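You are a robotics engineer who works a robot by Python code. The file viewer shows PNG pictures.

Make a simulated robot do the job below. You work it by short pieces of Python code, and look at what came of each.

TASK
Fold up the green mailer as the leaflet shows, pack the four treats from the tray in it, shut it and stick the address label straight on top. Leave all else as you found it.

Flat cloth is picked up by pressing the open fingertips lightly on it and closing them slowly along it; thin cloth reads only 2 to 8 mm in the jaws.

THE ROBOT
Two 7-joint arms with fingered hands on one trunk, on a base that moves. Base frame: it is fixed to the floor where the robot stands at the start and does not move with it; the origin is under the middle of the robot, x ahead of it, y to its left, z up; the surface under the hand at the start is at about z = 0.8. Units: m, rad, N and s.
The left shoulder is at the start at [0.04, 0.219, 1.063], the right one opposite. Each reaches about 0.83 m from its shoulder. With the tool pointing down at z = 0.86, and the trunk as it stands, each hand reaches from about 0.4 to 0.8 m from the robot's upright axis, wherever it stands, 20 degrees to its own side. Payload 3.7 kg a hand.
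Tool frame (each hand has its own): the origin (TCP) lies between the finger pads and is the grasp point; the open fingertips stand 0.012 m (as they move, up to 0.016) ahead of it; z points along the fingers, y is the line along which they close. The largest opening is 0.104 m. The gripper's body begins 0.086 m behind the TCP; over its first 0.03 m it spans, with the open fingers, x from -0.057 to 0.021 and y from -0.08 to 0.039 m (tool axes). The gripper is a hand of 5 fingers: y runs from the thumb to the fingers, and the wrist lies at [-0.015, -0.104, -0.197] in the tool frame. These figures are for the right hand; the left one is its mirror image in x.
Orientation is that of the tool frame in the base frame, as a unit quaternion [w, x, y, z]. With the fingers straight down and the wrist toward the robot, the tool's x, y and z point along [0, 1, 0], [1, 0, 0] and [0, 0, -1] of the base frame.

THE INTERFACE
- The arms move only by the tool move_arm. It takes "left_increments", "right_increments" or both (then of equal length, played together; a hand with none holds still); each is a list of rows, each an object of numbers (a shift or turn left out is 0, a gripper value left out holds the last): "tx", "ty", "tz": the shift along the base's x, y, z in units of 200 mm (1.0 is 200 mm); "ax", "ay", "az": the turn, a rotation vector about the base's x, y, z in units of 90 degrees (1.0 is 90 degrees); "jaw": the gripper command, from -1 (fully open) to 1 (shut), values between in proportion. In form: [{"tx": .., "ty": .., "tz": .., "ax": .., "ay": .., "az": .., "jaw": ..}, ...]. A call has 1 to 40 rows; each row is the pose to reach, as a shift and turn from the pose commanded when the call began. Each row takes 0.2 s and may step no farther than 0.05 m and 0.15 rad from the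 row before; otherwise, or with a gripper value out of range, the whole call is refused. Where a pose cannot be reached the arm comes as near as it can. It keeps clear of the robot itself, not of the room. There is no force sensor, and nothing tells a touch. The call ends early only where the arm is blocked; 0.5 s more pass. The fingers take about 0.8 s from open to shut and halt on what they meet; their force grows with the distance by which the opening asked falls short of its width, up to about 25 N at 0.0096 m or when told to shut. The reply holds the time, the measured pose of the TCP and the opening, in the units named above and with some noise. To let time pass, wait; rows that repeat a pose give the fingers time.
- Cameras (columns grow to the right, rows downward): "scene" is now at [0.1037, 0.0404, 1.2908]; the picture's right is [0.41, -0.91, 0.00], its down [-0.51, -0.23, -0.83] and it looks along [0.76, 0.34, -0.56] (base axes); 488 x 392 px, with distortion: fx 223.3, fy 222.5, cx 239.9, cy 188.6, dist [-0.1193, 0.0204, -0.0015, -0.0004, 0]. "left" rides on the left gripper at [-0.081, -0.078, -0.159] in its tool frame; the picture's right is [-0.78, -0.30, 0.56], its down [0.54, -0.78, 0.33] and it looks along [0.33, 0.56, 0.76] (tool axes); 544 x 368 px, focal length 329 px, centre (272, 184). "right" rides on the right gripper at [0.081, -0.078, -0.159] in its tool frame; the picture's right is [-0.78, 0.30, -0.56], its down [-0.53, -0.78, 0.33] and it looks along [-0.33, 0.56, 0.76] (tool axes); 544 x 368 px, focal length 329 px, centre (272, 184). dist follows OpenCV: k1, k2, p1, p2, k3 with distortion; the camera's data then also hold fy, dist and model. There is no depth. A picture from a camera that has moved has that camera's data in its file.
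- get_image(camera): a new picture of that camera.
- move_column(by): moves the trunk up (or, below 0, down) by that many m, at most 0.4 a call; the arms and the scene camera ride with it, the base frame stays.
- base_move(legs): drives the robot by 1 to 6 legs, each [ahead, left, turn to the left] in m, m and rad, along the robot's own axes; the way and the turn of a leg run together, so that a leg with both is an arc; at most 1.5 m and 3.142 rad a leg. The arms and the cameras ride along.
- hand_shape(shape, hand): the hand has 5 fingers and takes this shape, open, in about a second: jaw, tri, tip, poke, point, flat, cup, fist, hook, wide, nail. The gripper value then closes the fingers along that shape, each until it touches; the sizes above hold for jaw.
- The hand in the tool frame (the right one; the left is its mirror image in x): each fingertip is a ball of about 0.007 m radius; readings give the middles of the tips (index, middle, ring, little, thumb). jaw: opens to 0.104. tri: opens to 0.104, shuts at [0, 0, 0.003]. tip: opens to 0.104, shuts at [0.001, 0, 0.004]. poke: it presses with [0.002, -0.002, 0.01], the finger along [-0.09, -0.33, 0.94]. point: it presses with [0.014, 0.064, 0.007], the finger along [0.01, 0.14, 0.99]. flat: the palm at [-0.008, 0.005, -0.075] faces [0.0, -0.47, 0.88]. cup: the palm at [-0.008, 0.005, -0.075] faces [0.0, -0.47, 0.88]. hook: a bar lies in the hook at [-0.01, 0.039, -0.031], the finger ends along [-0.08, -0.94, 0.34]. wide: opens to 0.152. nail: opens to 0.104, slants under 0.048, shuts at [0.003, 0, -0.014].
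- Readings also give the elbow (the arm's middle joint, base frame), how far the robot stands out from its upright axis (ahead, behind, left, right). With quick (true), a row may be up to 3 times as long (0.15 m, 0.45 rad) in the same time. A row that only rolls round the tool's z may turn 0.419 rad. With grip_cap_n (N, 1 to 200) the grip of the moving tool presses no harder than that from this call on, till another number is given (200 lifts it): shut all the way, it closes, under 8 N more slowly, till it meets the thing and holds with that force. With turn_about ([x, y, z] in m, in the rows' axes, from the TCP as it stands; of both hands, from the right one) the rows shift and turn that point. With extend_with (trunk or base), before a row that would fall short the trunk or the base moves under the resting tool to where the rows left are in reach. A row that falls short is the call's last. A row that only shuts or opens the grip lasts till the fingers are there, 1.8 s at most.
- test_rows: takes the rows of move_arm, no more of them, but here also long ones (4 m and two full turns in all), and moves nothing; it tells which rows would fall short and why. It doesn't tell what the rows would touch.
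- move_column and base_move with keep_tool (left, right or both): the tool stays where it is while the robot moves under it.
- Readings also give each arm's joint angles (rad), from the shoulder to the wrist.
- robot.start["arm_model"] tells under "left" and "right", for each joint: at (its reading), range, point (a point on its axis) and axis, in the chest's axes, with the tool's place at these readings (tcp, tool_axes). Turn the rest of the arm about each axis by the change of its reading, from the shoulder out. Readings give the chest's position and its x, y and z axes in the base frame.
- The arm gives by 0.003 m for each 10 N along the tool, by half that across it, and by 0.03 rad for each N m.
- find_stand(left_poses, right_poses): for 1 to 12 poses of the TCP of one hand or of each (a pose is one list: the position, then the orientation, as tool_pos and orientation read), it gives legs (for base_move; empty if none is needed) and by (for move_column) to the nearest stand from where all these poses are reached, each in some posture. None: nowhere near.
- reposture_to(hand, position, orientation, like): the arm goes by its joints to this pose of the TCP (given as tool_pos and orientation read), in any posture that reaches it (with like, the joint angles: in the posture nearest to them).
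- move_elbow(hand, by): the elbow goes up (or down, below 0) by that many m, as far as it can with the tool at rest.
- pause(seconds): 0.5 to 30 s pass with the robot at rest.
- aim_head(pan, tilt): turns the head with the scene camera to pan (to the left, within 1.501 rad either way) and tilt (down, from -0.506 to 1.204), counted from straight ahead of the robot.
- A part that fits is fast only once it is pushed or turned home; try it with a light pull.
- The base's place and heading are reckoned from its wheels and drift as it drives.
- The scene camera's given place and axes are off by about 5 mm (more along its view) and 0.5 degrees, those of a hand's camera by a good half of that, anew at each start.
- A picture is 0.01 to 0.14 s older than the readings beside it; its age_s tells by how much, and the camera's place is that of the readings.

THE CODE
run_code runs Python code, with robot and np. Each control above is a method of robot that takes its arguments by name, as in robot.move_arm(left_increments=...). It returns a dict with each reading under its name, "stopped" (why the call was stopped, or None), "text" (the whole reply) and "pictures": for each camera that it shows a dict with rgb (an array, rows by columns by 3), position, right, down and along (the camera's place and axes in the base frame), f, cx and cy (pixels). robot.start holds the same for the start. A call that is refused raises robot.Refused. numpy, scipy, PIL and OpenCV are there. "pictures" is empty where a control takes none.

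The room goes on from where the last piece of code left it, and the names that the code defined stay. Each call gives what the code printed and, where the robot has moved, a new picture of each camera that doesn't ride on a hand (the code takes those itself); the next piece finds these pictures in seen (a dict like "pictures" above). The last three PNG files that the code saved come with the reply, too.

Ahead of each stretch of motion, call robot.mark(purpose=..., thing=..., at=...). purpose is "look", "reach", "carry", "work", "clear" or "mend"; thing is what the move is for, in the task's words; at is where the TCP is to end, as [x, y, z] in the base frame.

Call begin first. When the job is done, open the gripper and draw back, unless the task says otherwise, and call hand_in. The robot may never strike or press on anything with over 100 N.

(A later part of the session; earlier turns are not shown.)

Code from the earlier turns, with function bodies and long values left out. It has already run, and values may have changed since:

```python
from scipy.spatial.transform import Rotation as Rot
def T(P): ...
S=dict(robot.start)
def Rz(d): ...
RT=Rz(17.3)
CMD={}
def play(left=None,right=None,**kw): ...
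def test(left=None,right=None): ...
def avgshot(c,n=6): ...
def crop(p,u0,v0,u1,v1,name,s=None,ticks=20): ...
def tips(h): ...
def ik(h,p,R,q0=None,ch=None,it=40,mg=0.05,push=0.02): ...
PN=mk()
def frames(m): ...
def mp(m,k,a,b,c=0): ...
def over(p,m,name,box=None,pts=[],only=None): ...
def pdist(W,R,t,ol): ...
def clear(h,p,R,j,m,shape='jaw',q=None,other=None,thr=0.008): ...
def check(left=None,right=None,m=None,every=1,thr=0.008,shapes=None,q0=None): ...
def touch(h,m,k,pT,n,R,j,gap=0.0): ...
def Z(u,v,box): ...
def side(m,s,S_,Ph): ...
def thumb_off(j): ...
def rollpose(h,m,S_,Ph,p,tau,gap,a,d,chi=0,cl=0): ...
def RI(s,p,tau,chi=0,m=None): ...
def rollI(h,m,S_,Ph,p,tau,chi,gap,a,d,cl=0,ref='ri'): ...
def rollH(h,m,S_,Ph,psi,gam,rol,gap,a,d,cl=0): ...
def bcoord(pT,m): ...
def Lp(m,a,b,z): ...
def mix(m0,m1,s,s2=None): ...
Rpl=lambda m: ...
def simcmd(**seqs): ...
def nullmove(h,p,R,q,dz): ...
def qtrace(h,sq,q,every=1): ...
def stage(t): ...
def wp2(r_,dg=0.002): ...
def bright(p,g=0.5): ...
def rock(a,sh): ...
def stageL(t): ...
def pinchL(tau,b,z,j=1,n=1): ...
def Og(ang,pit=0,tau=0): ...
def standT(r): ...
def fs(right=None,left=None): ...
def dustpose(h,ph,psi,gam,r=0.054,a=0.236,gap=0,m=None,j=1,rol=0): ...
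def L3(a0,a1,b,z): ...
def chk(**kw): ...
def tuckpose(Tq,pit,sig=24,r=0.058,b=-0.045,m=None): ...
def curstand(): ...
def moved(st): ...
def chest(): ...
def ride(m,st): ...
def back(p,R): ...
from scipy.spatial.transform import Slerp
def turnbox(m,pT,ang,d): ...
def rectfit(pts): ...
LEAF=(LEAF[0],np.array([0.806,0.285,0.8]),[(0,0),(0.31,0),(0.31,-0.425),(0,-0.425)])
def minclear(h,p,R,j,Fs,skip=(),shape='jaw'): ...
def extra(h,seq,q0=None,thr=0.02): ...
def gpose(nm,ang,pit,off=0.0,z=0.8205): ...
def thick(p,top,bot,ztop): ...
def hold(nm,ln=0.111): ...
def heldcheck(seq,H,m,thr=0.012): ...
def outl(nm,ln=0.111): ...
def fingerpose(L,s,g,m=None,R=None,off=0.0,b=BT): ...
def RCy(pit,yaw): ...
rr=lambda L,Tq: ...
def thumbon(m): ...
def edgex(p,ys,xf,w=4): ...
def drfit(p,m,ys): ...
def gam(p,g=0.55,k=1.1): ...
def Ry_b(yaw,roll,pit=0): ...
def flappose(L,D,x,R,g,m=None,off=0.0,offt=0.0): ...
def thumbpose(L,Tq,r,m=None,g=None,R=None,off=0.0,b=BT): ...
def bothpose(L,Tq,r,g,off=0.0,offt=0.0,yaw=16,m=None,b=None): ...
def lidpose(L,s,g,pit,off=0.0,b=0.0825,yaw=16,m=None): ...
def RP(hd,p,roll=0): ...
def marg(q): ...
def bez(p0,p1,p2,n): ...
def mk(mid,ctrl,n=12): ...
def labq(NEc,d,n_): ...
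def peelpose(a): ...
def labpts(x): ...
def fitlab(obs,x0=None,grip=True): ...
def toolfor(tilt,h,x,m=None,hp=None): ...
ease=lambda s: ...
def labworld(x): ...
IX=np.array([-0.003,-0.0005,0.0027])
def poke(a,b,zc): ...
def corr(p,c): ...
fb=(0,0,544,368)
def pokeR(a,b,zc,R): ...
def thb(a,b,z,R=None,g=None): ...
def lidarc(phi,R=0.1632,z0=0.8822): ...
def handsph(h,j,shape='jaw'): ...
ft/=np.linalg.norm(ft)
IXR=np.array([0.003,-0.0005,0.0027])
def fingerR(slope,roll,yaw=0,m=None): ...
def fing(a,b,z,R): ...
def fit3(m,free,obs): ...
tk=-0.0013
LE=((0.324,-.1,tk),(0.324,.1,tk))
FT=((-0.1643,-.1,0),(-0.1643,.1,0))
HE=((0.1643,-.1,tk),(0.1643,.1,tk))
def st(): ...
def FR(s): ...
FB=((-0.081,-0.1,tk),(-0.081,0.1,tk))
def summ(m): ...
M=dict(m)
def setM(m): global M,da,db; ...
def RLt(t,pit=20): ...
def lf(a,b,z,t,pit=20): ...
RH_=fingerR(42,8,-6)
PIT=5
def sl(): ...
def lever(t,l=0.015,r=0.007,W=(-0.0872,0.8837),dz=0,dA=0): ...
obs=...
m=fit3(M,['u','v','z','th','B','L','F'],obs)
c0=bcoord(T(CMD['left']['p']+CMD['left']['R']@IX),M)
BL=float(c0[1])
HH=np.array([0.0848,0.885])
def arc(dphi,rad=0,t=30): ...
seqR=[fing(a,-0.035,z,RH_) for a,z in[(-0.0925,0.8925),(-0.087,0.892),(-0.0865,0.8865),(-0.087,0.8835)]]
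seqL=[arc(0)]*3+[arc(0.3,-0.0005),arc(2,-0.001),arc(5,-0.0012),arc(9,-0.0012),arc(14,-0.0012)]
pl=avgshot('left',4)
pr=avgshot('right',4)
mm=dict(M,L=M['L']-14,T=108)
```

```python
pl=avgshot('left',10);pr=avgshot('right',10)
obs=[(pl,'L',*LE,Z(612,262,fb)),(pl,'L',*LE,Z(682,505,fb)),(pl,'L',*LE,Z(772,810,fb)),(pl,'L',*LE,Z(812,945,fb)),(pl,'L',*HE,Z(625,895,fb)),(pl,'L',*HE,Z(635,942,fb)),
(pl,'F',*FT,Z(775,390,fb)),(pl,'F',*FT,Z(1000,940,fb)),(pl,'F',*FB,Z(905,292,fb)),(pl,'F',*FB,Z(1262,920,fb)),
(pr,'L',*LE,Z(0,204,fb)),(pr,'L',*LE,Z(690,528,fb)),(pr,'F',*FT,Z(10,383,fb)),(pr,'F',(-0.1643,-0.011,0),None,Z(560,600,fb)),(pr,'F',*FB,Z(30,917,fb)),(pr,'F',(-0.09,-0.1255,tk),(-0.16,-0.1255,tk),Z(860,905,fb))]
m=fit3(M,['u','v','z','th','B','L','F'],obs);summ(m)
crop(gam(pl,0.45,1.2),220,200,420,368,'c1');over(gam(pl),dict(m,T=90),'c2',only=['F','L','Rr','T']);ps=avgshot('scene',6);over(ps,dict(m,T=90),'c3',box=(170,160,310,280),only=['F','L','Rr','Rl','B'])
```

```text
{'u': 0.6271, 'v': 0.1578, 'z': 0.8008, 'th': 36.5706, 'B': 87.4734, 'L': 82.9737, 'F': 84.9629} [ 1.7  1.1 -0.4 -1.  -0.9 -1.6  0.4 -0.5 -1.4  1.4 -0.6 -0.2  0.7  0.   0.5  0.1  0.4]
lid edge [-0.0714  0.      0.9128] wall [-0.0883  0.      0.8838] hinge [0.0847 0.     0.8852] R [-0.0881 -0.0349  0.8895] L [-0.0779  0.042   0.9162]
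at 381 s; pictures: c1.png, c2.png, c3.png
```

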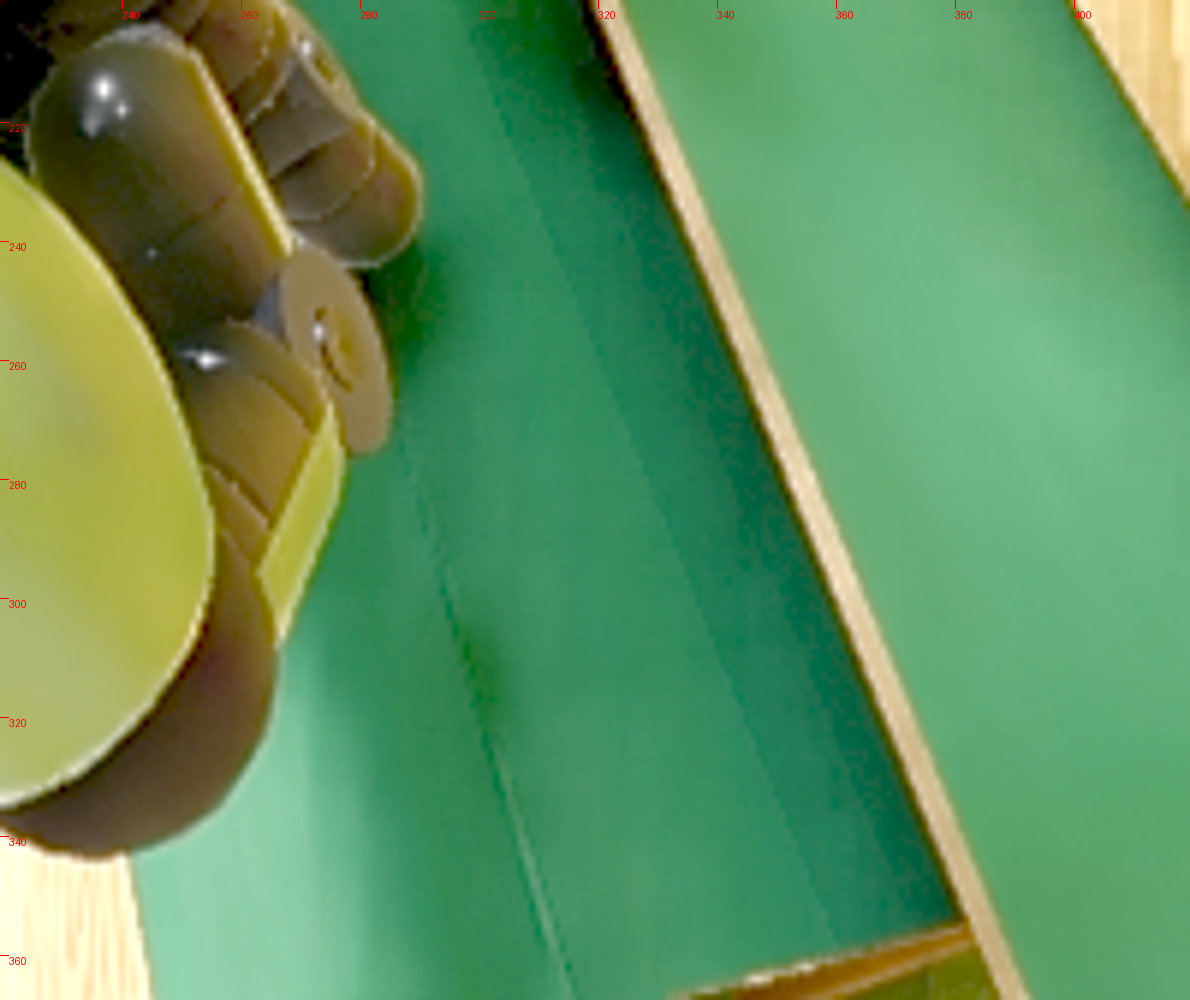

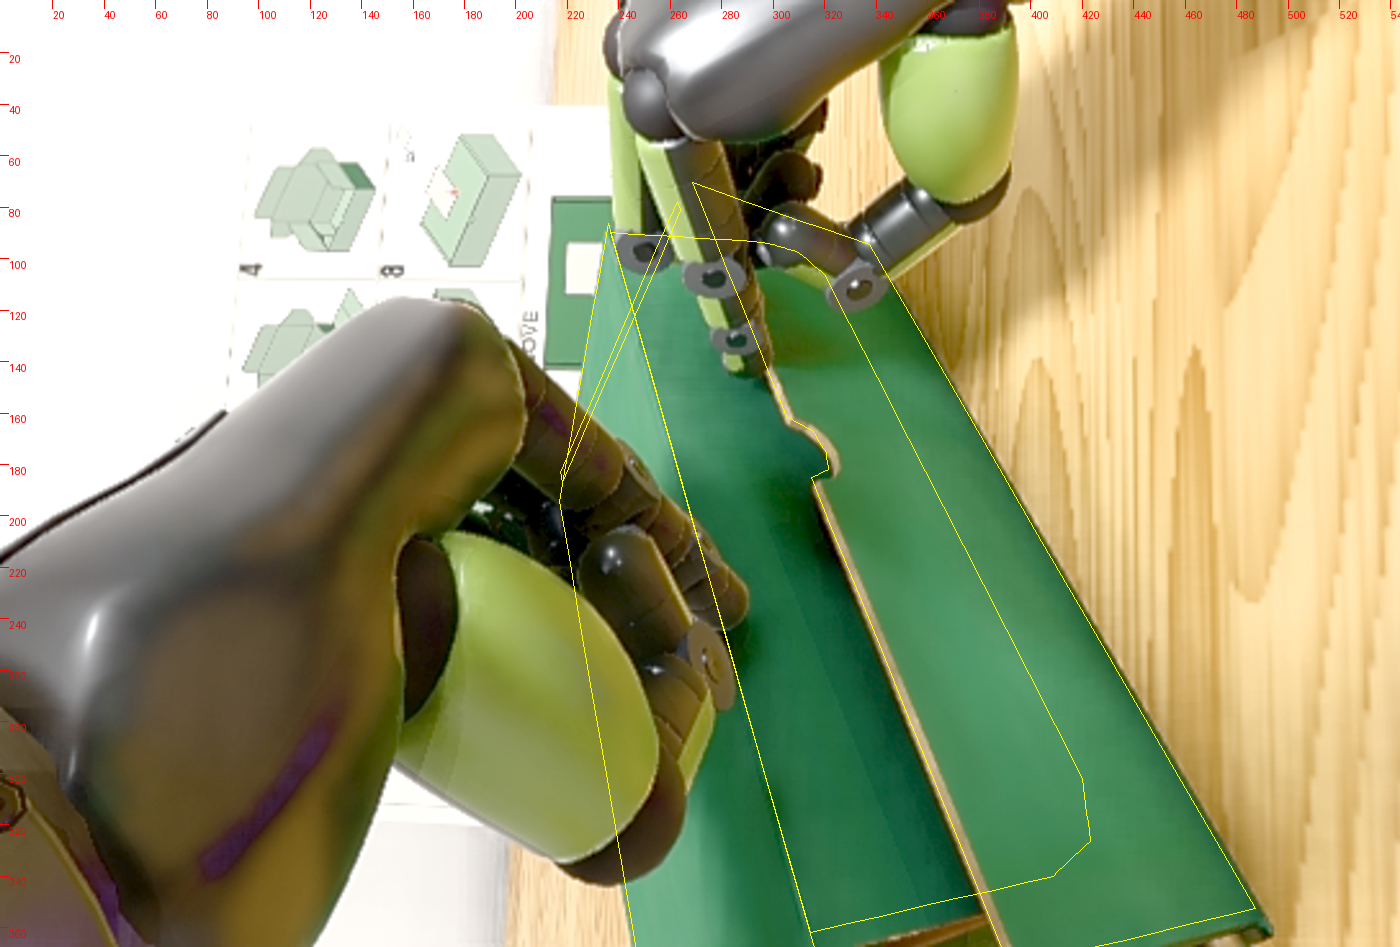

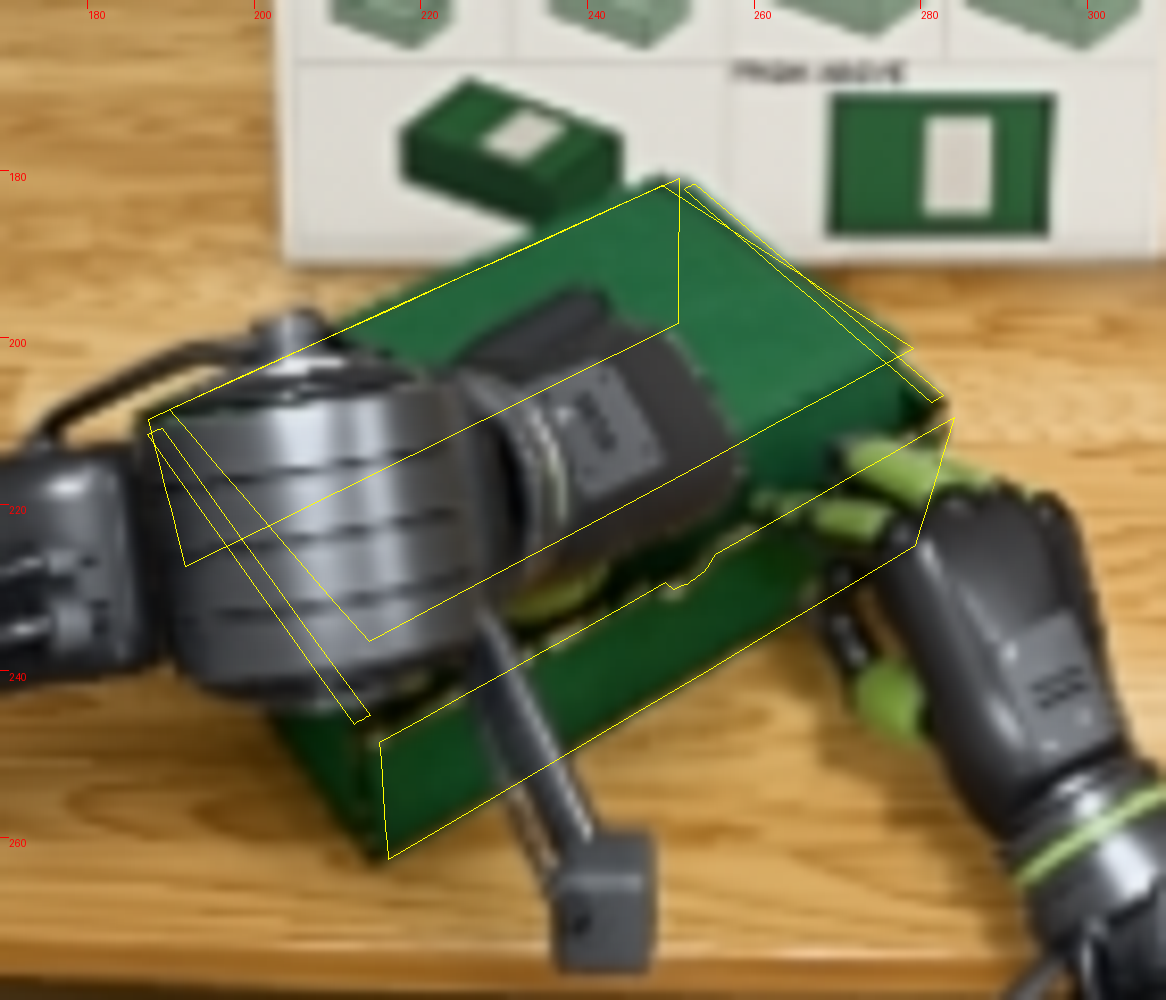

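```python
setM(m);BL=0.040;HH=np.array([0.0847,0.8852]);sl()
def arc2(an,r,t=30):return lf(HH[0]-r*np.cos(np.radians(an)),BL,HH[1]+r*np.sin(np.radians(an)),t,PIT)
seqL=[lf(a,BL,z,30,PIT) for a,z in[(-0.085,0.914),(-0.087,0.900),(-0.0855,0.8905),(-0.080,0.8895)]]+[arc2(*x) for x in[(2.2,0.160),(4.5,0.157),(8,0.1545),(12.5,0.153),(17.5,0.152)]]
robot.mark(purpose='mend',thing='lid of the mailer, lifted to look for the address label',at=[float(x) for x in arc2(36,0.152)[0]])
play(left=seqL);sl()
pl=avgshot('left',4);pr=avgshot('right',4)
mm=dict(M,L=M['L']-16,T=115)
over(gam(pl),mm,'c1',only=['F','L','Rr','T']);over(gam(pr,0.7,1),mm,'c2',only=['F','L','Rl','T'],pts=[tips('left')[0],tips('right')[0]])
```

```text
L tip [-0.0779  0.042   0.9162] cmd [-0.0799  0.0468  0.9155] arm err [-0.0007  0.0005  0.0003] rot a,b -0.0 -0.1 flex [0.0024 0.0054 0.0014] | R tip [-0.0881 -0.0349  0.8895]
left T [0.5561 0.1554 0.9336] err mm [ 0.   0.8 -1.2] rot [ 0.1 -0.   0. ] gap 0.0002 q [ 0.97  0.77 -1.15  2.14  0.45 -1.32  0.35] elb [0.37 0.49 1.05]
    index [0.5533 0.1567 0.9306] thumb [0.5316 0.1463 0.9657] tool [-0.0027, -0.0029, 0.0016] [-0.0056, -0.0038, -0.0408]
L tip [-0.0599  0.0431  0.9306] cmd [-0.0603  0.04    0.9309] arm err [ 0.0005  0.0006 -0.0012] rot a,b 0.02 -0.07 flex [ 0.0003 -0.0024 -0.0011] | R tip [-0.0941 -0.031   0.8807]
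at 383 s; pictures: scene, c1.png, c2.png
```

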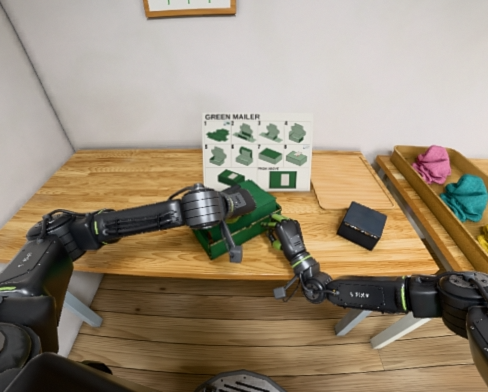

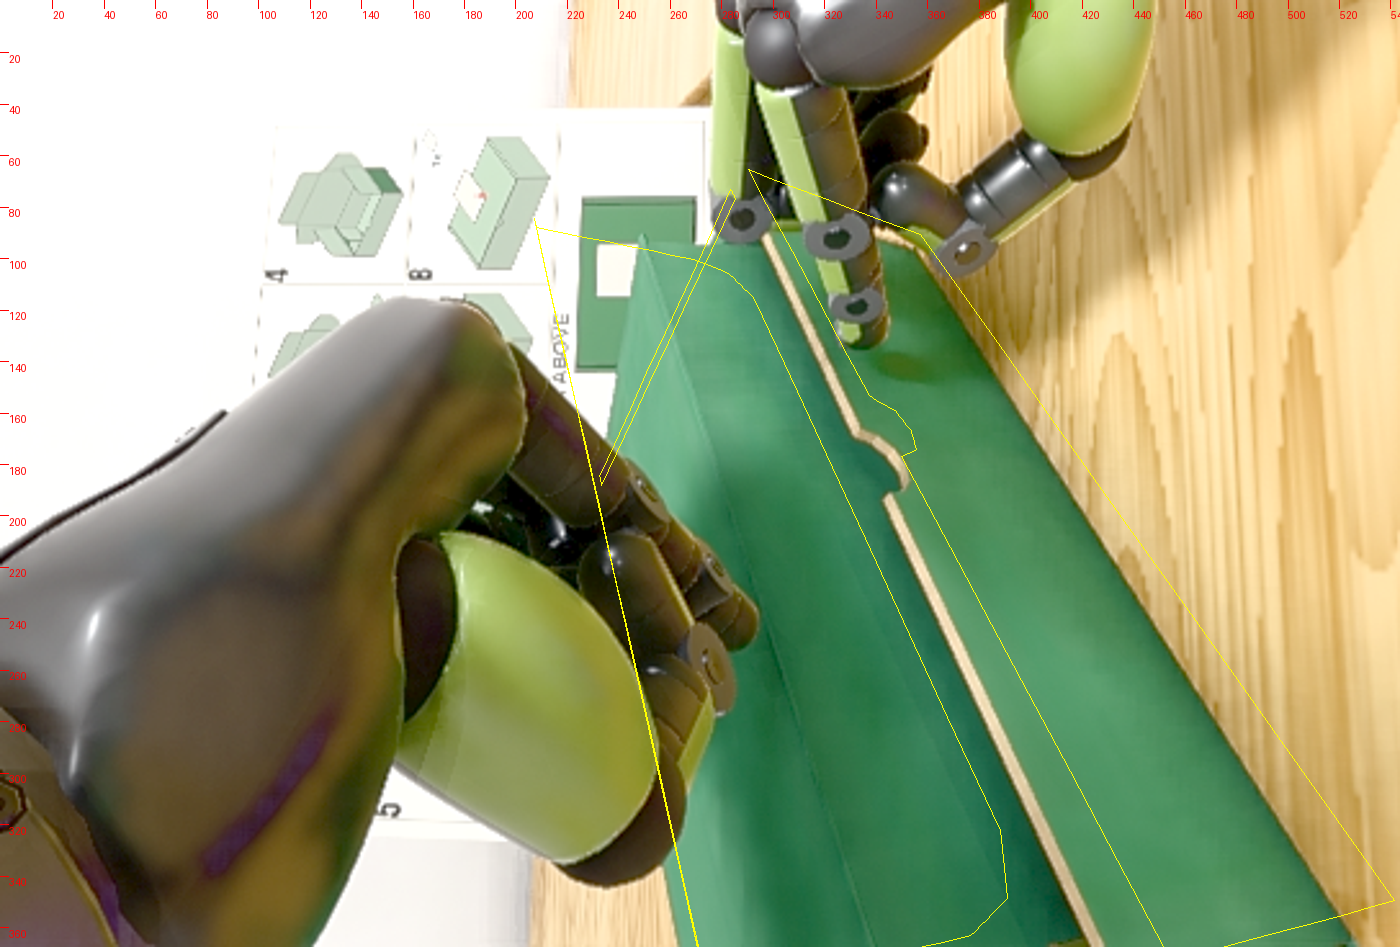

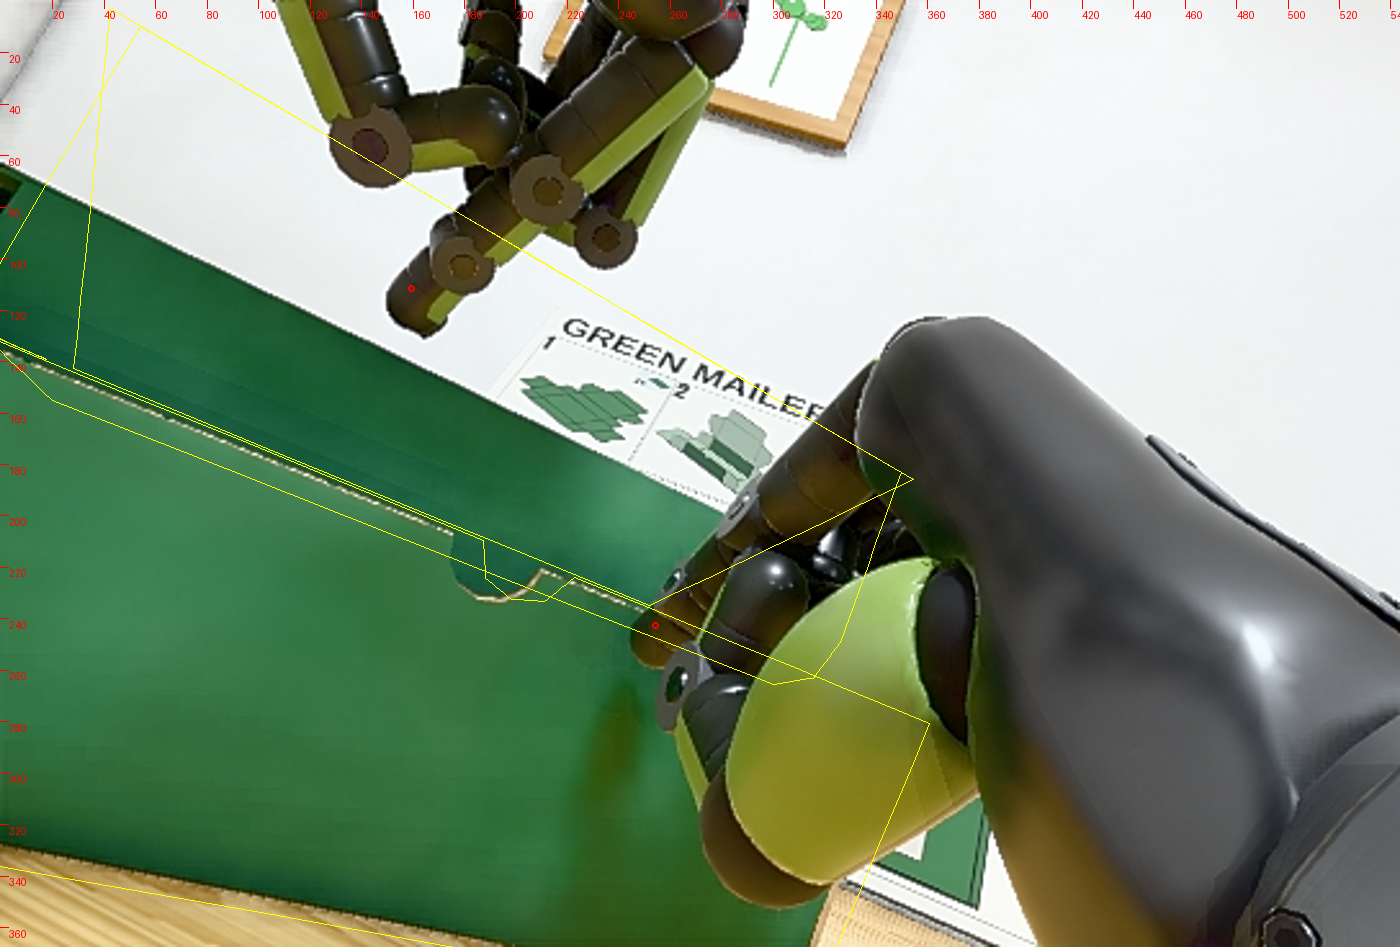

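```python
pl=avgshot('left',10);pr=avgshot('right',10)
obs=[(pl,'L',*LE,Z(655,268,fb)),(pl,'L',*LE,Z(735,530,fb)),(pl,'L',*LE,Z(783,705,fb)),(pl,'L',*LE,Z(848,940,fb)),(pl,'L',*HE,Z(668,885,fb)),(pl,'L',*HE,Z(678,942,fb)),
(pl,'F',*FT,Z(775,255,fb)),(pl,'F',*FT,Z(1095,940,fb)),(pl,'F',*FB,Z(940,282,fb)),(pl,'F',*FB,Z(1350,935,fb)),(pl,'F',(-0.1643,0.011,0),None,Z(888,496,fb)),(pl,'F',(-0.1643,-0.011,0),None,Z(856,432,fb)),
(pr,'L',*LE,Z(0,161,fb)),(pr,'L',*LE,Z(715,508,fb)),(pr,'F',*FT,Z(10,355,fb)),(pr,'F',(-0.1643,-0.011,0),None,Z(543,570,fb)),(pr,'F',(-0.1643,0.011,0),None,Z(453,534,fb)),(pr,'F',*FB,Z(20,847,fb)),(pr,'F',*FB,Z(520,943,fb)),(pr,'F',(-0.09,-0.1255,tk),(-0.16,-0.1255,tk),Z(822,920,fb))]
m=fit3(M,['u','v','z','th','B','L','F'],obs);summ(m)
print('back right corner',mp(m,'B',0.1655,-0.1255),mp(m,'Sr',0.083,-0.213),'back left',mp(m,'Sl',0.083,0.213));print(LEAF)
ps=avgshot('scene',6);over(ps,dict(m,T=90),'c3',box=(170,160,310,280),only=['F','L','Rr','Rl','B']);crop(gam(pr,0.5,1.2),0,40,100,150,'c1');crop(gam(pl,0.7,1.0),230,70,330,150,'c2')
```

```text
{'u': 0.636, 'v': 0.1645, 'z': 0.7995, 'th': 34.265, 'B': 84.6797, 'L': 83.6934, 'F': 84.6676} [-2.2 -1.7  0.6  3.  -1.6 -1.2  0.7 -1.   0.  -0.7  0.   0.3  1.1  0.4 -0.3 -0.5 -0.2  0.1  0.4  0.1  0.2 -0.1  1.6 -0.5]
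lid edge [-0.0662  0.      0.9169] wall [-0.0887  0.      0.8824] hinge [0.0888 0.     0.8836] R [-0.1039 -0.0353  0.8807] L [-0.0727  0.0401  0.9306]
back right corner [0.78   0.1108 0.8836] [0.7772 0.1046 0.8835] back left [0.6319 0.3178 0.8835]
(array([[ 0.5299, -0.    , -0.848 ],
       [ 0.    ,  1.    , -0.    ],
       [ 0.848 ,  0.    ,  0.5299]]), array([0.806, 0.285, 0.8  ]), [(0, 0), (0.31, 0), (0.31, -0.425), (0, -0.425)])
at 383 s; pictures: c3.png, c1.png, c2.png
```

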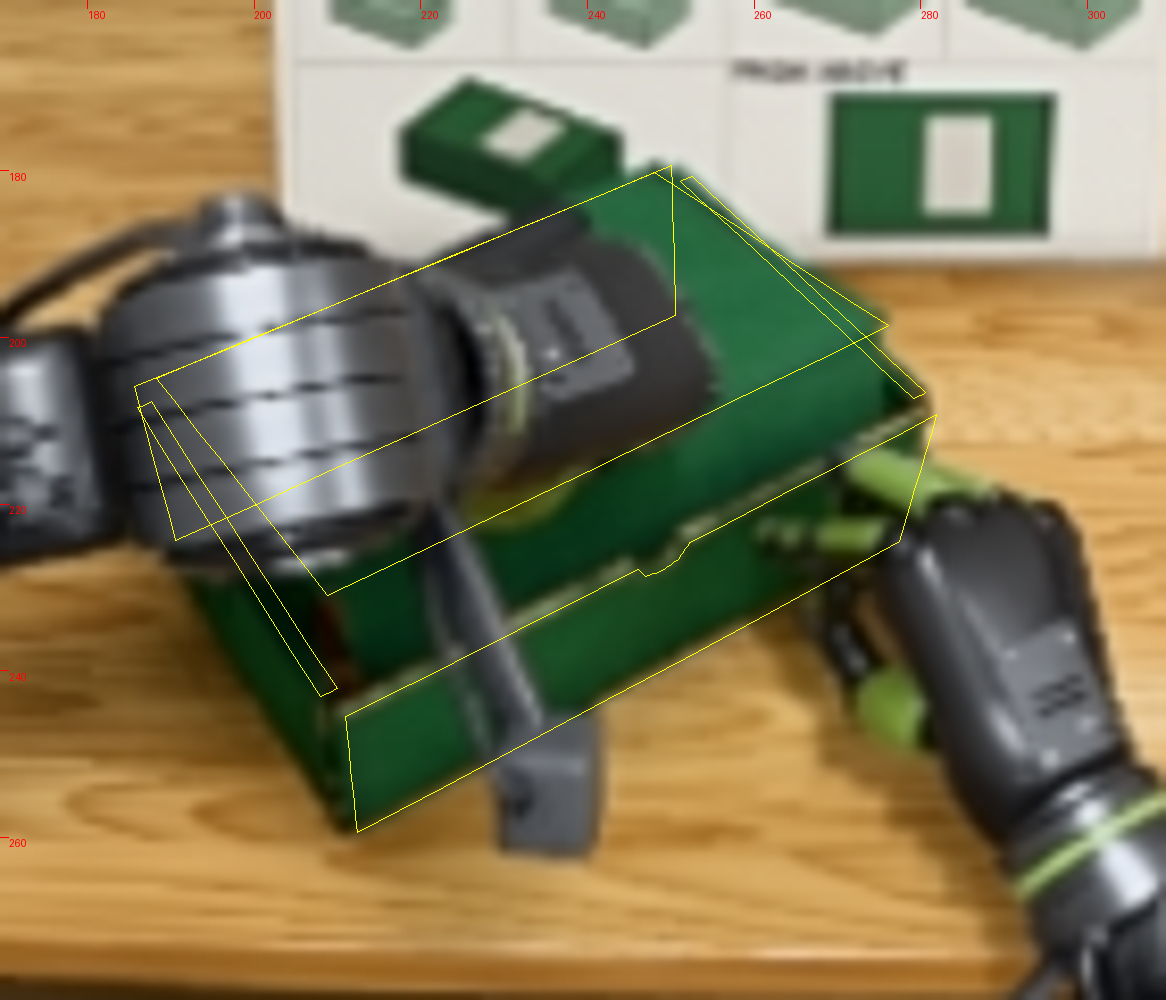

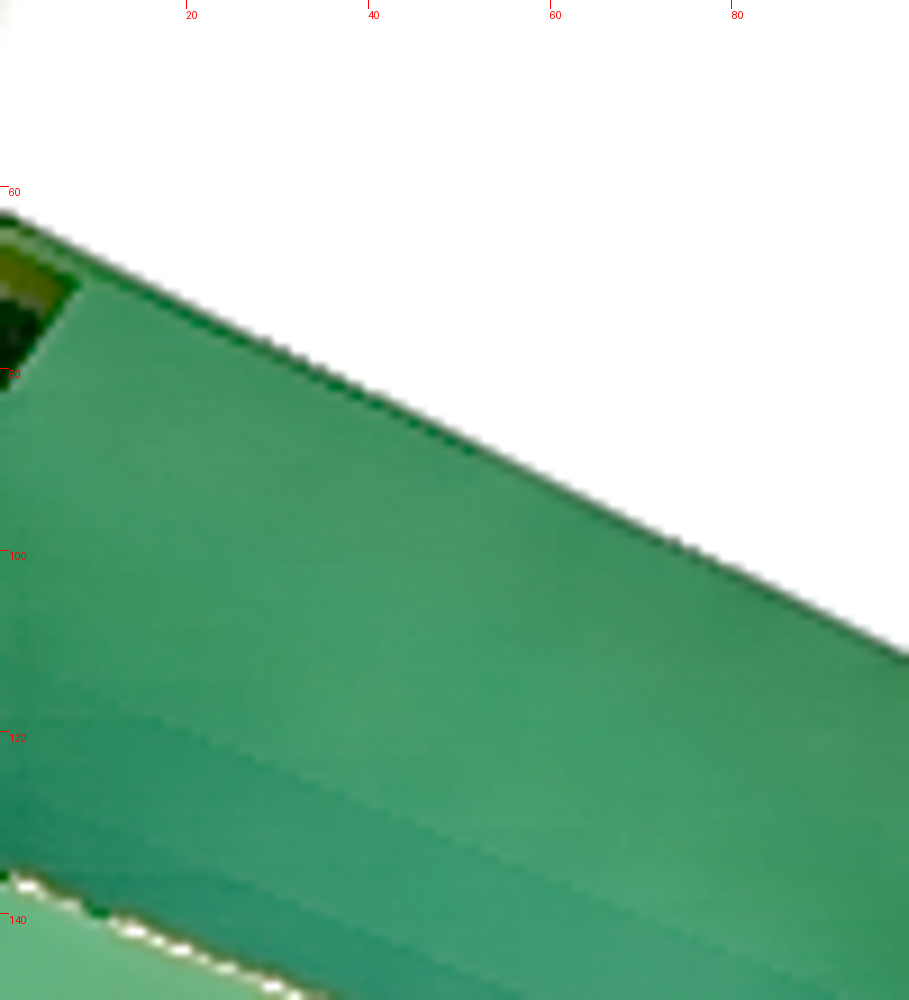

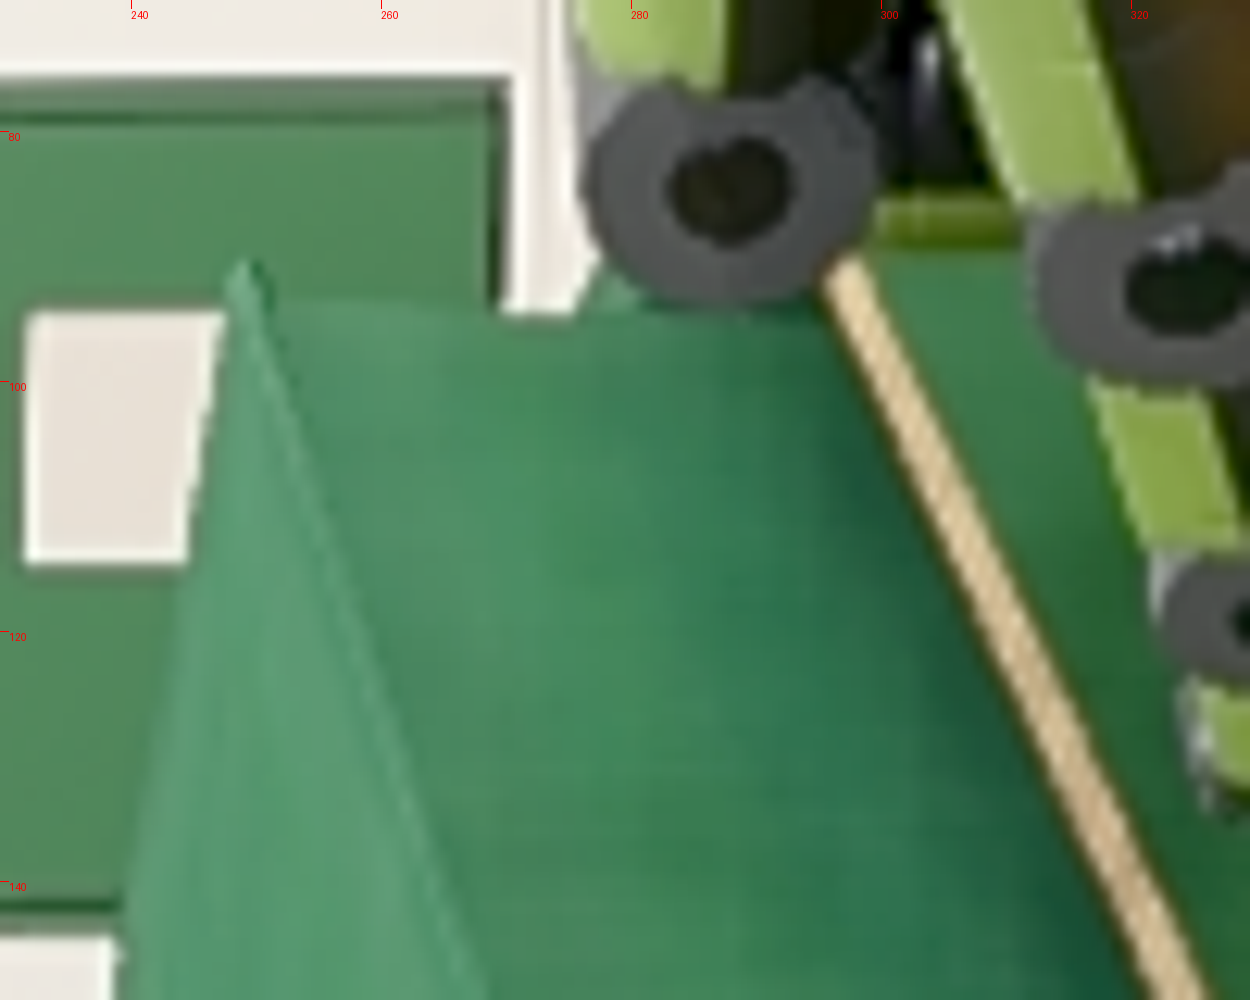

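```python
setM(dict(m,z=0.8003,B=85.2,L=83.6));summ(M)
HH=bcoord(mp(M,'B',0.1655,0,0),M)[[0,2]];phi0=180-M['B']-M['L'];print(HH,phi0)
def Tfor(mm):
    # tuck angle with its tip on the front wall (or sprung out)
    for T_ in np.arange(110,60,-0.5):
        x=bcoord(mp(dict(mm,T=T_),'T',0.399,0,tk),mm)
        if x[2]<0.884 and x[0]<-0.0797-(x[2]-0.8)*0.09:return T_
    return 65
def lidm(phi):
    mm=dict(M,L=180-M['B']-phi);mm['T']=Tfor(mm);return mm
def corner(phi,side,inset=0.0015,b=0.1182,dn=0.0085):
    mm=lidm(phi);x=bcoord(mp(mm,'L',0.324-inset,0,dn),mm);return x[0],side*b,x[2]
print(corner(phi0,-1),lidm(phi0)['T'])
def nailpts(h,p,R):
    f=ft*[1 if h=='right' else -1,1,1];y=np.array([0,1.,0]);y-=f*(y@f);y/=np.linalg.norm(y);x=np.cross(y,f);c=IXR if h=='right' else IX
    return np.array([(p+R@(c+f*0.006+y*0.0062+x*s))@RT for s in(-0.005,0,0.005)])
q0=np.array(S['right_joint angles'])
for s,ro,ya in[(40,8,0),(35,25,5),(30,40,10),(25,55,15),(20,70,20),(25,55,30),(15,80,25),(30,40,25)]:
    R=fingerR(s,ro,ya);row=fing(*corner(phi0,-1),R);mm=lidm(phi0);q,e=ik('right',row[0],R,q0);F=frames(mm);N=nailpts('right',row[0],R)
    print((s,ro,ya),np.round(q,2),round(e,4),clear('right',*row,mm,'poke',q,None,0.006),'nail',{k:np.round(pdist(N,*F[k],PN[k][3]).min()*1000-1.3,1) for k in('T','Dr','L')})
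    row=fing(*corner(45,-1),R);q,e=ik('right',row[0],R,q);print('     45:',np.round(q,2),round(e,4),clear('right',*row,lidm(45),'poke',q,None,0.006))
```

```text
lid edge [-0.0672 -0.      0.9166] wall [-0.0887  0.      0.8832] hinge [0.0881 0.     0.8845] R [-0.1039 -0.0353  0.8807] L [-0.0727  0.0401  0.9306]
[0.0881 0.8845] 11.200000000000003
(np.float64(-0.06759017361361229), -0.1182, np.float64(0.9066603209276506)) 89.0
(40, 8, 0) [ 1.01  0.43 -1.65  1.21 -1.68 -0.73  2.95] 0.0323 L:ix_ -2,ix -0 | T:ix -1,ix_ -0 | Dr:ix -1,ix_ 3 nail {'T': np.float64(8.4), 'Dr': np.float64(1.1), 'L': np.float64(4.1)}
     45: [ 1.15  0.36 -1.61  1.25 -1.57 -0.6   2.95] 0.0073 L:ix -0,ix_ 1 | T:th_ -9,ix_ -1,ix -0 | Dr:ix -0,ix_ 5
(35, 25, 5) [ 0.77  0.37 -1.32  1.23 -1.71 -0.67  2.95] 0.0368 L:ix_ -1,ix -0 | T:ix -1,ix_ 0 | Dr:ix -1,ix_ 3 nail {'T': np.float64(8.7), 'Dr': np.float64(-0.1), 'L': np.float64(2.6)}
     45: [ 0.95  0.31 -1.35  1.25 -1.57 -0.59  2.95] 0.0025 L:ix -0,ix_ 2 | T:th_ -9,ix_ -1,ix 0 | Dr:ix -0,ix_ 5
(30, 40, 10) [ 0.76  0.36 -1.36  1.26 -1.46 -0.76  2.95] 0.0442 L:ix_ -0,ix 0 | T:ix -1,ix_ 1 | Dr:ix -1,ix_ 4 | table:wr__ 4 nail {'T': np.float64(9.1), 'Dr': np.float64(-1.1), 'L': np.float64(1.6)}
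     45: [ 0.78  0.23 -1.11  1.26 -1.57 -0.54  2.95] 0.0006 L:ix -0,ix_ 2 | T:th_ -10,ix_ -0,ix 0 | Dr:ix -0,ix_ 5
(25, 55, 15) [ 0.59  0.29 -1.09  1.3  -1.42 -0.63  2.95] 0.0469 L:ix 0,ix_ 0 | T:ix -1,ix_ 1 | Dr:ix -1,ix_ 4 nail {'T': np.float64(9.7), 'Dr': np.float64(0.2), 'L': np.float64(1.6)}
     45: [ 0.72  0.18 -1.03  1.3  -1.36 -0.55  2.89] 0.0001 L:ix 0,ix_ 3 | T:th_ -13,ix 0,ix_ 0 | Dr:ix -0,ix_ 5
(20, 70, 20) [ 0.38  0.06 -0.65  1.33 -1.57 -0.32  2.95] 0.0075 L:ix 0,ix_ 1 | T:ix -1,ix_ 2 | Dr:ix -0,ix_ 4 nail {'T': np.float64(10.6), 'Dr': np.float64(1.5), 'L': np.float64(2.5)}
     45: [ 0.49 -0.04 -0.59  1.36 -1.1  -0.3   2.43] 0.0 L:ix 0,ix_ 3 | T:th_ -7,ix 0,ix_ 1 | Dr:ix -0,ix_ 5
(25, 55, 30) [ 0.57  0.37 -0.98  1.35 -1.38 -0.29  2.95] 0.0828 L:ix 0,ix_ 0 | T:ix -1,ix_ 2 | Dr:ix -1,ix_ 4 nail {'T': np.float64(8.1), 'Dr': np.float64(-0.5), 'L': np.float64(1.2)}
     45: [ 0.51 -0.16 -0.22  1.19 -1.28  0.38  2.22] 0.0 L:ix -0,ix_ 3 | T:th_ -11,ix 0,ix_ 2 | Dr:ix -0,ix_ 5
(15, 80, 25) [ 0.31 -0.06 -0.44  1.32 -1.57 -0.12  2.95] 0.0005 L:ix 0,ix_ 2 | T:ix -1,ix_ 2 | Dr:ix -0,ix_ 5 nail {'T': np.float64(10.9), 'Dr': np.float64(1.9), 'L': np.float64(2.9)}
     45: [ 0.56  0.05 -0.73  1.39 -0.84 -0.42  2.5 ] 0.0 L:ix 0,ix_ 4 | T:th_ -4,ix 0,ix_ 2 | Dr:ix -0,ix_ 5
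(30, 40, 25) [ 0.83  0.44 -1.37  1.36 -1.38 -0.54  2.95] 0.0711 L:ix_ -0,ix -0 | T:ix -1,ix_ 2 | Dr:ix -1,ix_ 4 | table:wr__ 4 nail {'T': np.float64(7.4), 'Dr': np.float64(0.6), 'L': np.float64(1.7)}
     45: [ 0.77  0.37 -1.06  1.31 -1.47 -0.29  2.95] 0.0812 L:ix -0,ix_ 2 | T:th_ -10,ix 0,ix_ 1 | Dr:ix -0,ix_ 5
at 383 s; pictures: none, as the robot has not moved
```

```python
ftL=ft*[-1,1,1]
def fingerL(slope,roll,yaw):
    y=np.array([0,1.,0]);y-=ftL*(y@ftL);y/=np.linalg.norm(y);Ft=np.c_[np.cross(y,ftL),y,ftL]
    return RP(M['th']+yaw,slope)@Rz(-roll)@Ft.T
def fingL(a,b,z,R):return (pokeR(a,b,z,R),R,-1.0)
q0=np.array(S['left_joint angles'])
for s,ro,ya in[(35,0,-90),(32,0,-80),(32,0,-70),(30,-25,-80),(28,25,-90),(22,45,-90),(22,45,-100),(25,-45,-60),(20,-70,-40),(25,-90,-15)]:
    R=fingerL(s,ro,ya);row=fingL(*corner(phi0,1,b=0.119),R);mm=lidm(phi0);q,e=ik('left',row[0],R,q0);F=frames(mm);N=nailpts('left',row[0],R)
    print((s,ro,ya),'turn',round(np.degrees(Rot.from_matrix(R@CMD['left']['R'].T).magnitude())),np.round(q,2),round(e,4),clear('left',*row,mm,'poke',q,None,0.006),'nail',{k:float(np.round(pdist(N,*F[k],PN[k][3]).min()*1000-1.3,1)) for k in('T','Dl','L')})
    for ph in(45,75):
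        row=fingL(*corner(ph,1,b=0.119),R);q,e=ik('left',row[0],R,q);print('     ',ph,np.round(q,2),round(e,4),clear('left',*row,lidm(ph),'poke',q,None,0.006))
```

```text
(35, 0, -90) turn 77 [-0.12  0.76 -0.27  1.63 -0.05  0.85  0.82] 0.0 L:ix_ -0,ix 0 | T:ix -1,ix_ 4 | Dl:ix -0,ix_ 1 nail {'T': -1.0, 'Dl': 5.4, 'L': 4.6}
      45 [-0.06  0.91 -0.19  1.75  0.02  0.73  0.96] 0.0 L:ix 0,ix_ 1 | T:ix 0,ix_ 4 | Dl:ix 0,ix_ 3
      75 [ 0.16  1.   -0.25  1.59  0.03  0.79  1.12] 0.0 L:ix 0,ix_ 2 | T:ix 0,ix_ 4 | Dl:ix 0,ix_ 4
(32, 0, -80) turn 77 [-0.24  0.42  0.04  1.71 -0.42  0.81  0.97] 0.0 L:ix 0,ix_ 0 | T:ix -1,ix_ 4 | Dl:ix -0,ix_ 2 nail {'T': 0.3, 'Dl': 3.9, 'L': 3.9}
      45 [-0.18  0.57  0.08  1.85 -0.39  0.63  1.15] 0.0 L:ix 0,ix_ 1 | T:ix 0,ix_ 4 | Dl:ix 0,ix_ 4
      75 [ 0.    0.71  0.08  1.72 -0.35  0.64  1.28] 0.0 L:ix 0,ix_ 3 | T:ix 0,ix_ 4 | Dl:ix 0,ix_ 5
(32, 0, -70) turn 76 [-0.28  0.1   0.24  1.8  -0.77  0.8   1.11] 0.0 L:ix 0,ix_ 0 | T:ix -1,ix_ 4 | Dl:ix -0,ix_ 3 nail {'T': 0.3, 'Dl': 2.5, 'L': 3.7}
      45 [-0.21  0.29  0.23  1.96 -0.81  0.58  1.36] 0.0 L:ix 0,ix_ 2 | T:ix 0,ix_ 4 | Dl:ix -0,ix_ 4
      75 [-0.04  0.46  0.25  1.86 -0.78  0.53  1.51] 0.0 L:ix 0,ix_ 3 | T:ix 0,ix_ 4 | Dl:ix 0,ix_ 5
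(30, -25, -80) turn 76 [-0.    0.84 -0.37  1.56 -0.1   1.01  0.56] 0.0 L:ix 0,ix_ 0 | T:ix -1,ix_ 4 | Dl:ix 0,ix_ 2 nail {'T': -0.4, 'Dl': 6.1, 'L': 2.9}
      45 [ 0.07  0.98 -0.31  1.66 -0.03  0.92  0.71] 0.0 L:ix 0,ix_ 2 | T:ix 0,ix_ 4 | Dl:ix 0,ix_ 4
      75 [ 0.31  1.02 -0.37  1.46 -0.05  1.01  0.88] 0.0 L:ix 1,ix_ 3 | T:ix 0,ix_ 4 | Dl:ix 0,ix_ 5
(28, 25, -90) turn 90 [-0.28  0.24  0.11  1.73 -0.43  0.73  1.23] 0.0 L:ix 0,ix_ 0 | T:ix -1,ix_ 4 | Dl:ix -0,ix_ 2 nail {'T': 0.8, 'Dl': 3.4, 'L': 4.1}
      45 [-0.22  0.4   0.13  1.91 -0.42  0.5   1.41] 0.0 L:ix 0,ix_ 1 | T:ix 0,ix_ 4 | Dl:ix -0,ix_ 3
      75 [-0.06  0.57  0.14  1.8  -0.37  0.46  1.54] 0.0 L:ix 0,ix_ 2 | T:ix 0,ix_ 4 | Dl:ix 0,ix_ 4
(22, 45, -90) turn 104 [-0.32 -0.11  0.26  1.82 -0.68  0.62  1.54] 0.0001 L:ix 0,ix_ 1 | T:ix -1,ix_ 5 | Dl:ix -1,ix_ 2 nail {'T': -0.9, 'Dl': 2.4, 'L': 2.0}
      45 [-0.26  0.1   0.2   2.02 -0.72  0.31  1.76] 0.0 L:ix -0,ix_ 1 | T:ix 0,ix_ 5 | Dl:ix -0,ix_ 3
      75 [-0.11  0.34  0.19  1.96 -0.69  0.17  1.93] 0.0 L:ix 0,ix_ 2 | T:ix 0,ix_ 5 | Dl:ix -0,ix_ 4
(22, 45, -100) turn 103 [-0.31  0.23  0.07  1.77 -0.31  0.6   1.4 ] 0.0001 L:ix 0,ix_ 1 | T:ix -1,ix_ 4 | Dl:ix -0,ix_ 1 nail {'T': -0.2, 'Dl': 3.8, 'L': 2.5}
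      45 [-0.25  0.39  0.09  1.95 -0.27  0.35  1.55] 0.0 L:ix 0,ix_ 1 | T:ix 0,ix_ 5 | Dl:ix -0,ix_ 2
      75 [-0.09  0.57  0.1   1.86 -0.21  0.29  1.68] 0.0 L:ix 0,ix_ 1 | T:ix 0,ix_ 4 | Dl:ix -0,ix_ 3
(25, -45, -60) turn 68 [-0.19  0.65 -0.05  1.74 -0.52  0.86  0.53] 0.0 L:ix 0,ix_ 1 | T:ix -1,ix_ 4 | Dl:ix 0,ix_ 4 nail {'T': -1.1, 'Dl': 5.4, 'L': 1.9}
      45 [-0.11  0.81  0.01  1.84 -0.47  0.76  0.72] 0.0 L:ix 0,ix_ 3 | T:ix 0,ix_ 4 | Dl:ix 0,ix_ 5
      75 [ 0.11  0.91 -0.03  1.66 -0.43  0.85  0.83] 0.0 L:ix 1,ix_ 4 | T:ix 0,ix_ 4 | Dl:ix 0,ix_ 5
(20, -70, -40) turn 60 [-0.3   0.64  0.02  2.02 -1.05  0.57  0.65] 0.0 L:ix 0,ix_ 1 | T:ix -1,ix_ 3 | Dl:ix 0,ix_ 5 nail {'T': -0.9, 'Dl': 5.8, 'L': 2.3}
      45 [-0.2   0.86  0.08  2.09 -1.03  0.49  0.93] 0.0 L:ix 0,ix_ 4 | T:ix 0,ix_ 2 | Dl:ix 0,ix_ 5
      75 [ 0.01  0.95  0.08  1.91 -0.95  0.62  0.99] 0.0 L:ix 1,ix_ 5 | T:ix 0,ix_ 3 | Dl:ix 0,ix_ 5
(25, -90, -15) turn 42 [ 0.54  1.26 -1.2   2.32 -0.47 -0.57  0.43] 0.0 L:ix 0,ix_ 1 | T:ix -1,ix_ 1 | Dl:ix -0,ix_ 5 nail {'T': 2.6, 'Dl': 4.7, 'L': 4.1}
      45 [ 0.82  1.41 -1.18  2.36  0.02 -0.48  0.2 ] 0.0001 L:ix 1,ix_ 3 | T:ix_ 0,ix 0 | Dl:ix -0,ix_ 5
      75 [ 1.09  1.46 -1.25  2.18  0.63 -0.31 -0.28] 0.0 L:ix 0,ix_ 5 | T:ix 0,ix_ 0 | Dl:ix -0,ix_ 5
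at 383 s; pictures: none, as the robot has not moved
```

```python
RC=fingerL(29,-84,-20);RH_=fingerR(42,8,-10)
ca,cb,cz=corner(phi0,1,b=0.1188)
def seg(h,pts,R1,n,f):
    R0=CMD[h]['R'];sp=Slerp([0,1],Rot.from_matrix([R0,R1]));pts=np.array(pts);out=[]
    from scipy.interpolate import make_interp_spline
    d=np.r_[0,np.cumsum(np.linalg.norm(np.diff(pts,axis=0),axis=1))];d/=d[-1];sp3=make_interp_spline(d,pts,k=min(2,len(pts)-1))
    for i in range(1,n+1):
        s=i/n;s=s*s*(3-2*s)*0.5+0.5*s;out.append(f(*sp3(s),sp(s).as_matrix()))
    return out
cl=bcoord(T(CMD['left']['p']+CMD['left']['R']@IX),M);cr=bcoord(T(CMD['right']['p']+CMD['right']['R']@IXR),M)
seqL=seg('left',[cl,(-0.088,0.07,0.927),(-0.096,0.108,0.913),(ca-0.015,cb+0.003,cz-0.001)],RC,7,fingL)
seqR=seg('right',[cr,(-0.103,-0.022,0.894),(-0.097,0.0,0.898),(-0.0905,0.022,0.8955)],RH_,7,fing)
Q=check(left=seqL,right=seqR,m=lidm(phi0),thr=0.003)
r=test(left=seqL,right=seqR)
if 'every row' in r['text']:
    robot.mark(purpose='mend',thing='front corner of the mailer lid',at=[float(x) for x in seqL[-1][0]])
    play(left=seqL,right=seqR);sl()
    pl=avgshot('left',6);pr=avgshot('right',6)
    over(gam(pl),lidm(phi0),'c1',only=['F','L','Rl','T','Dl'],pts=[tips('left')[0]]);over(gam(pr,0.7,1),lidm(phi0),'c2',only=['F','L','Rl','T'],pts=[tips('left')[0],tips('right')[0]])
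```

```text
l 6 [0.498 0.219 0.91 ]  [ 0.42  1.29 -1.12  2.31 -0.65 -0.47  0.66] 
r 6 [0.548 0.128 0.897]  [ 0.99  0.27 -1.89  1.55 -1.18 -1.11  2.37] 
every row is in reach
left fingertips at the last pose, as now bent (base frame): [[0.41, 0.359, 0.905], [0.373, 0.359, 0.94], [0.372, 0.366, 0.956], [0.371, 0.37, 0.969], [0.372, 0.354, 0.924]]
right fingertips at the last pose, as now bent (base frame): [[0.483, 0.288, 0.894], [0.458, 0.247, 0.908], [0.462, 0.229, 0.906], [0.464, 0.215, 0.906], [0.452, 0.262, 0.908]]
left T [0.4973 0.2196 0.9096] err mm [-1.1  0.4 -0. ] rot [-0.  -0.  -0.2] gap 0.0002 q [ 0.43  1.29 -1.13  2.31 -0.65 -0.47  0.65] elb [0.24 0.61 1.09]
    index [0.4978 0.2184 0.906 ] thumb [0.4595 0.2261 0.9245] tool [-0.003, 0.0002, 0.0024] [-0.0062, -0.0025, -0.0406]
right T [0.5467 0.1271 0.8954] err mm [-1.3 -0.8 -1.2] rot [0.2 0.1 0.1] gap 0.0 q [ 1.03  0.26 -1.95  1.56 -1.14 -1.16  2.39] elb [ 0.27 -0.22  1.01]
    index [0.5482 0.1297 0.8941] thumb [0.5096 0.115  0.9098] tool [0.0016, -0.0005, 0.0028] [0.0061, -0.0022, -0.0411]
L tip [-0.0839  0.1224  0.906 ] cmd [-0.0826  0.1218  0.9057] arm err [-0.0007  0.001  -0.    ] rot a,b -0.06 -0.01 flex [ 0.      0.0007 -0.0003] | R tip [-0.0922  0.0207  0.8941]
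at 385 s; pictures: scene, c1.png, c2.png
```

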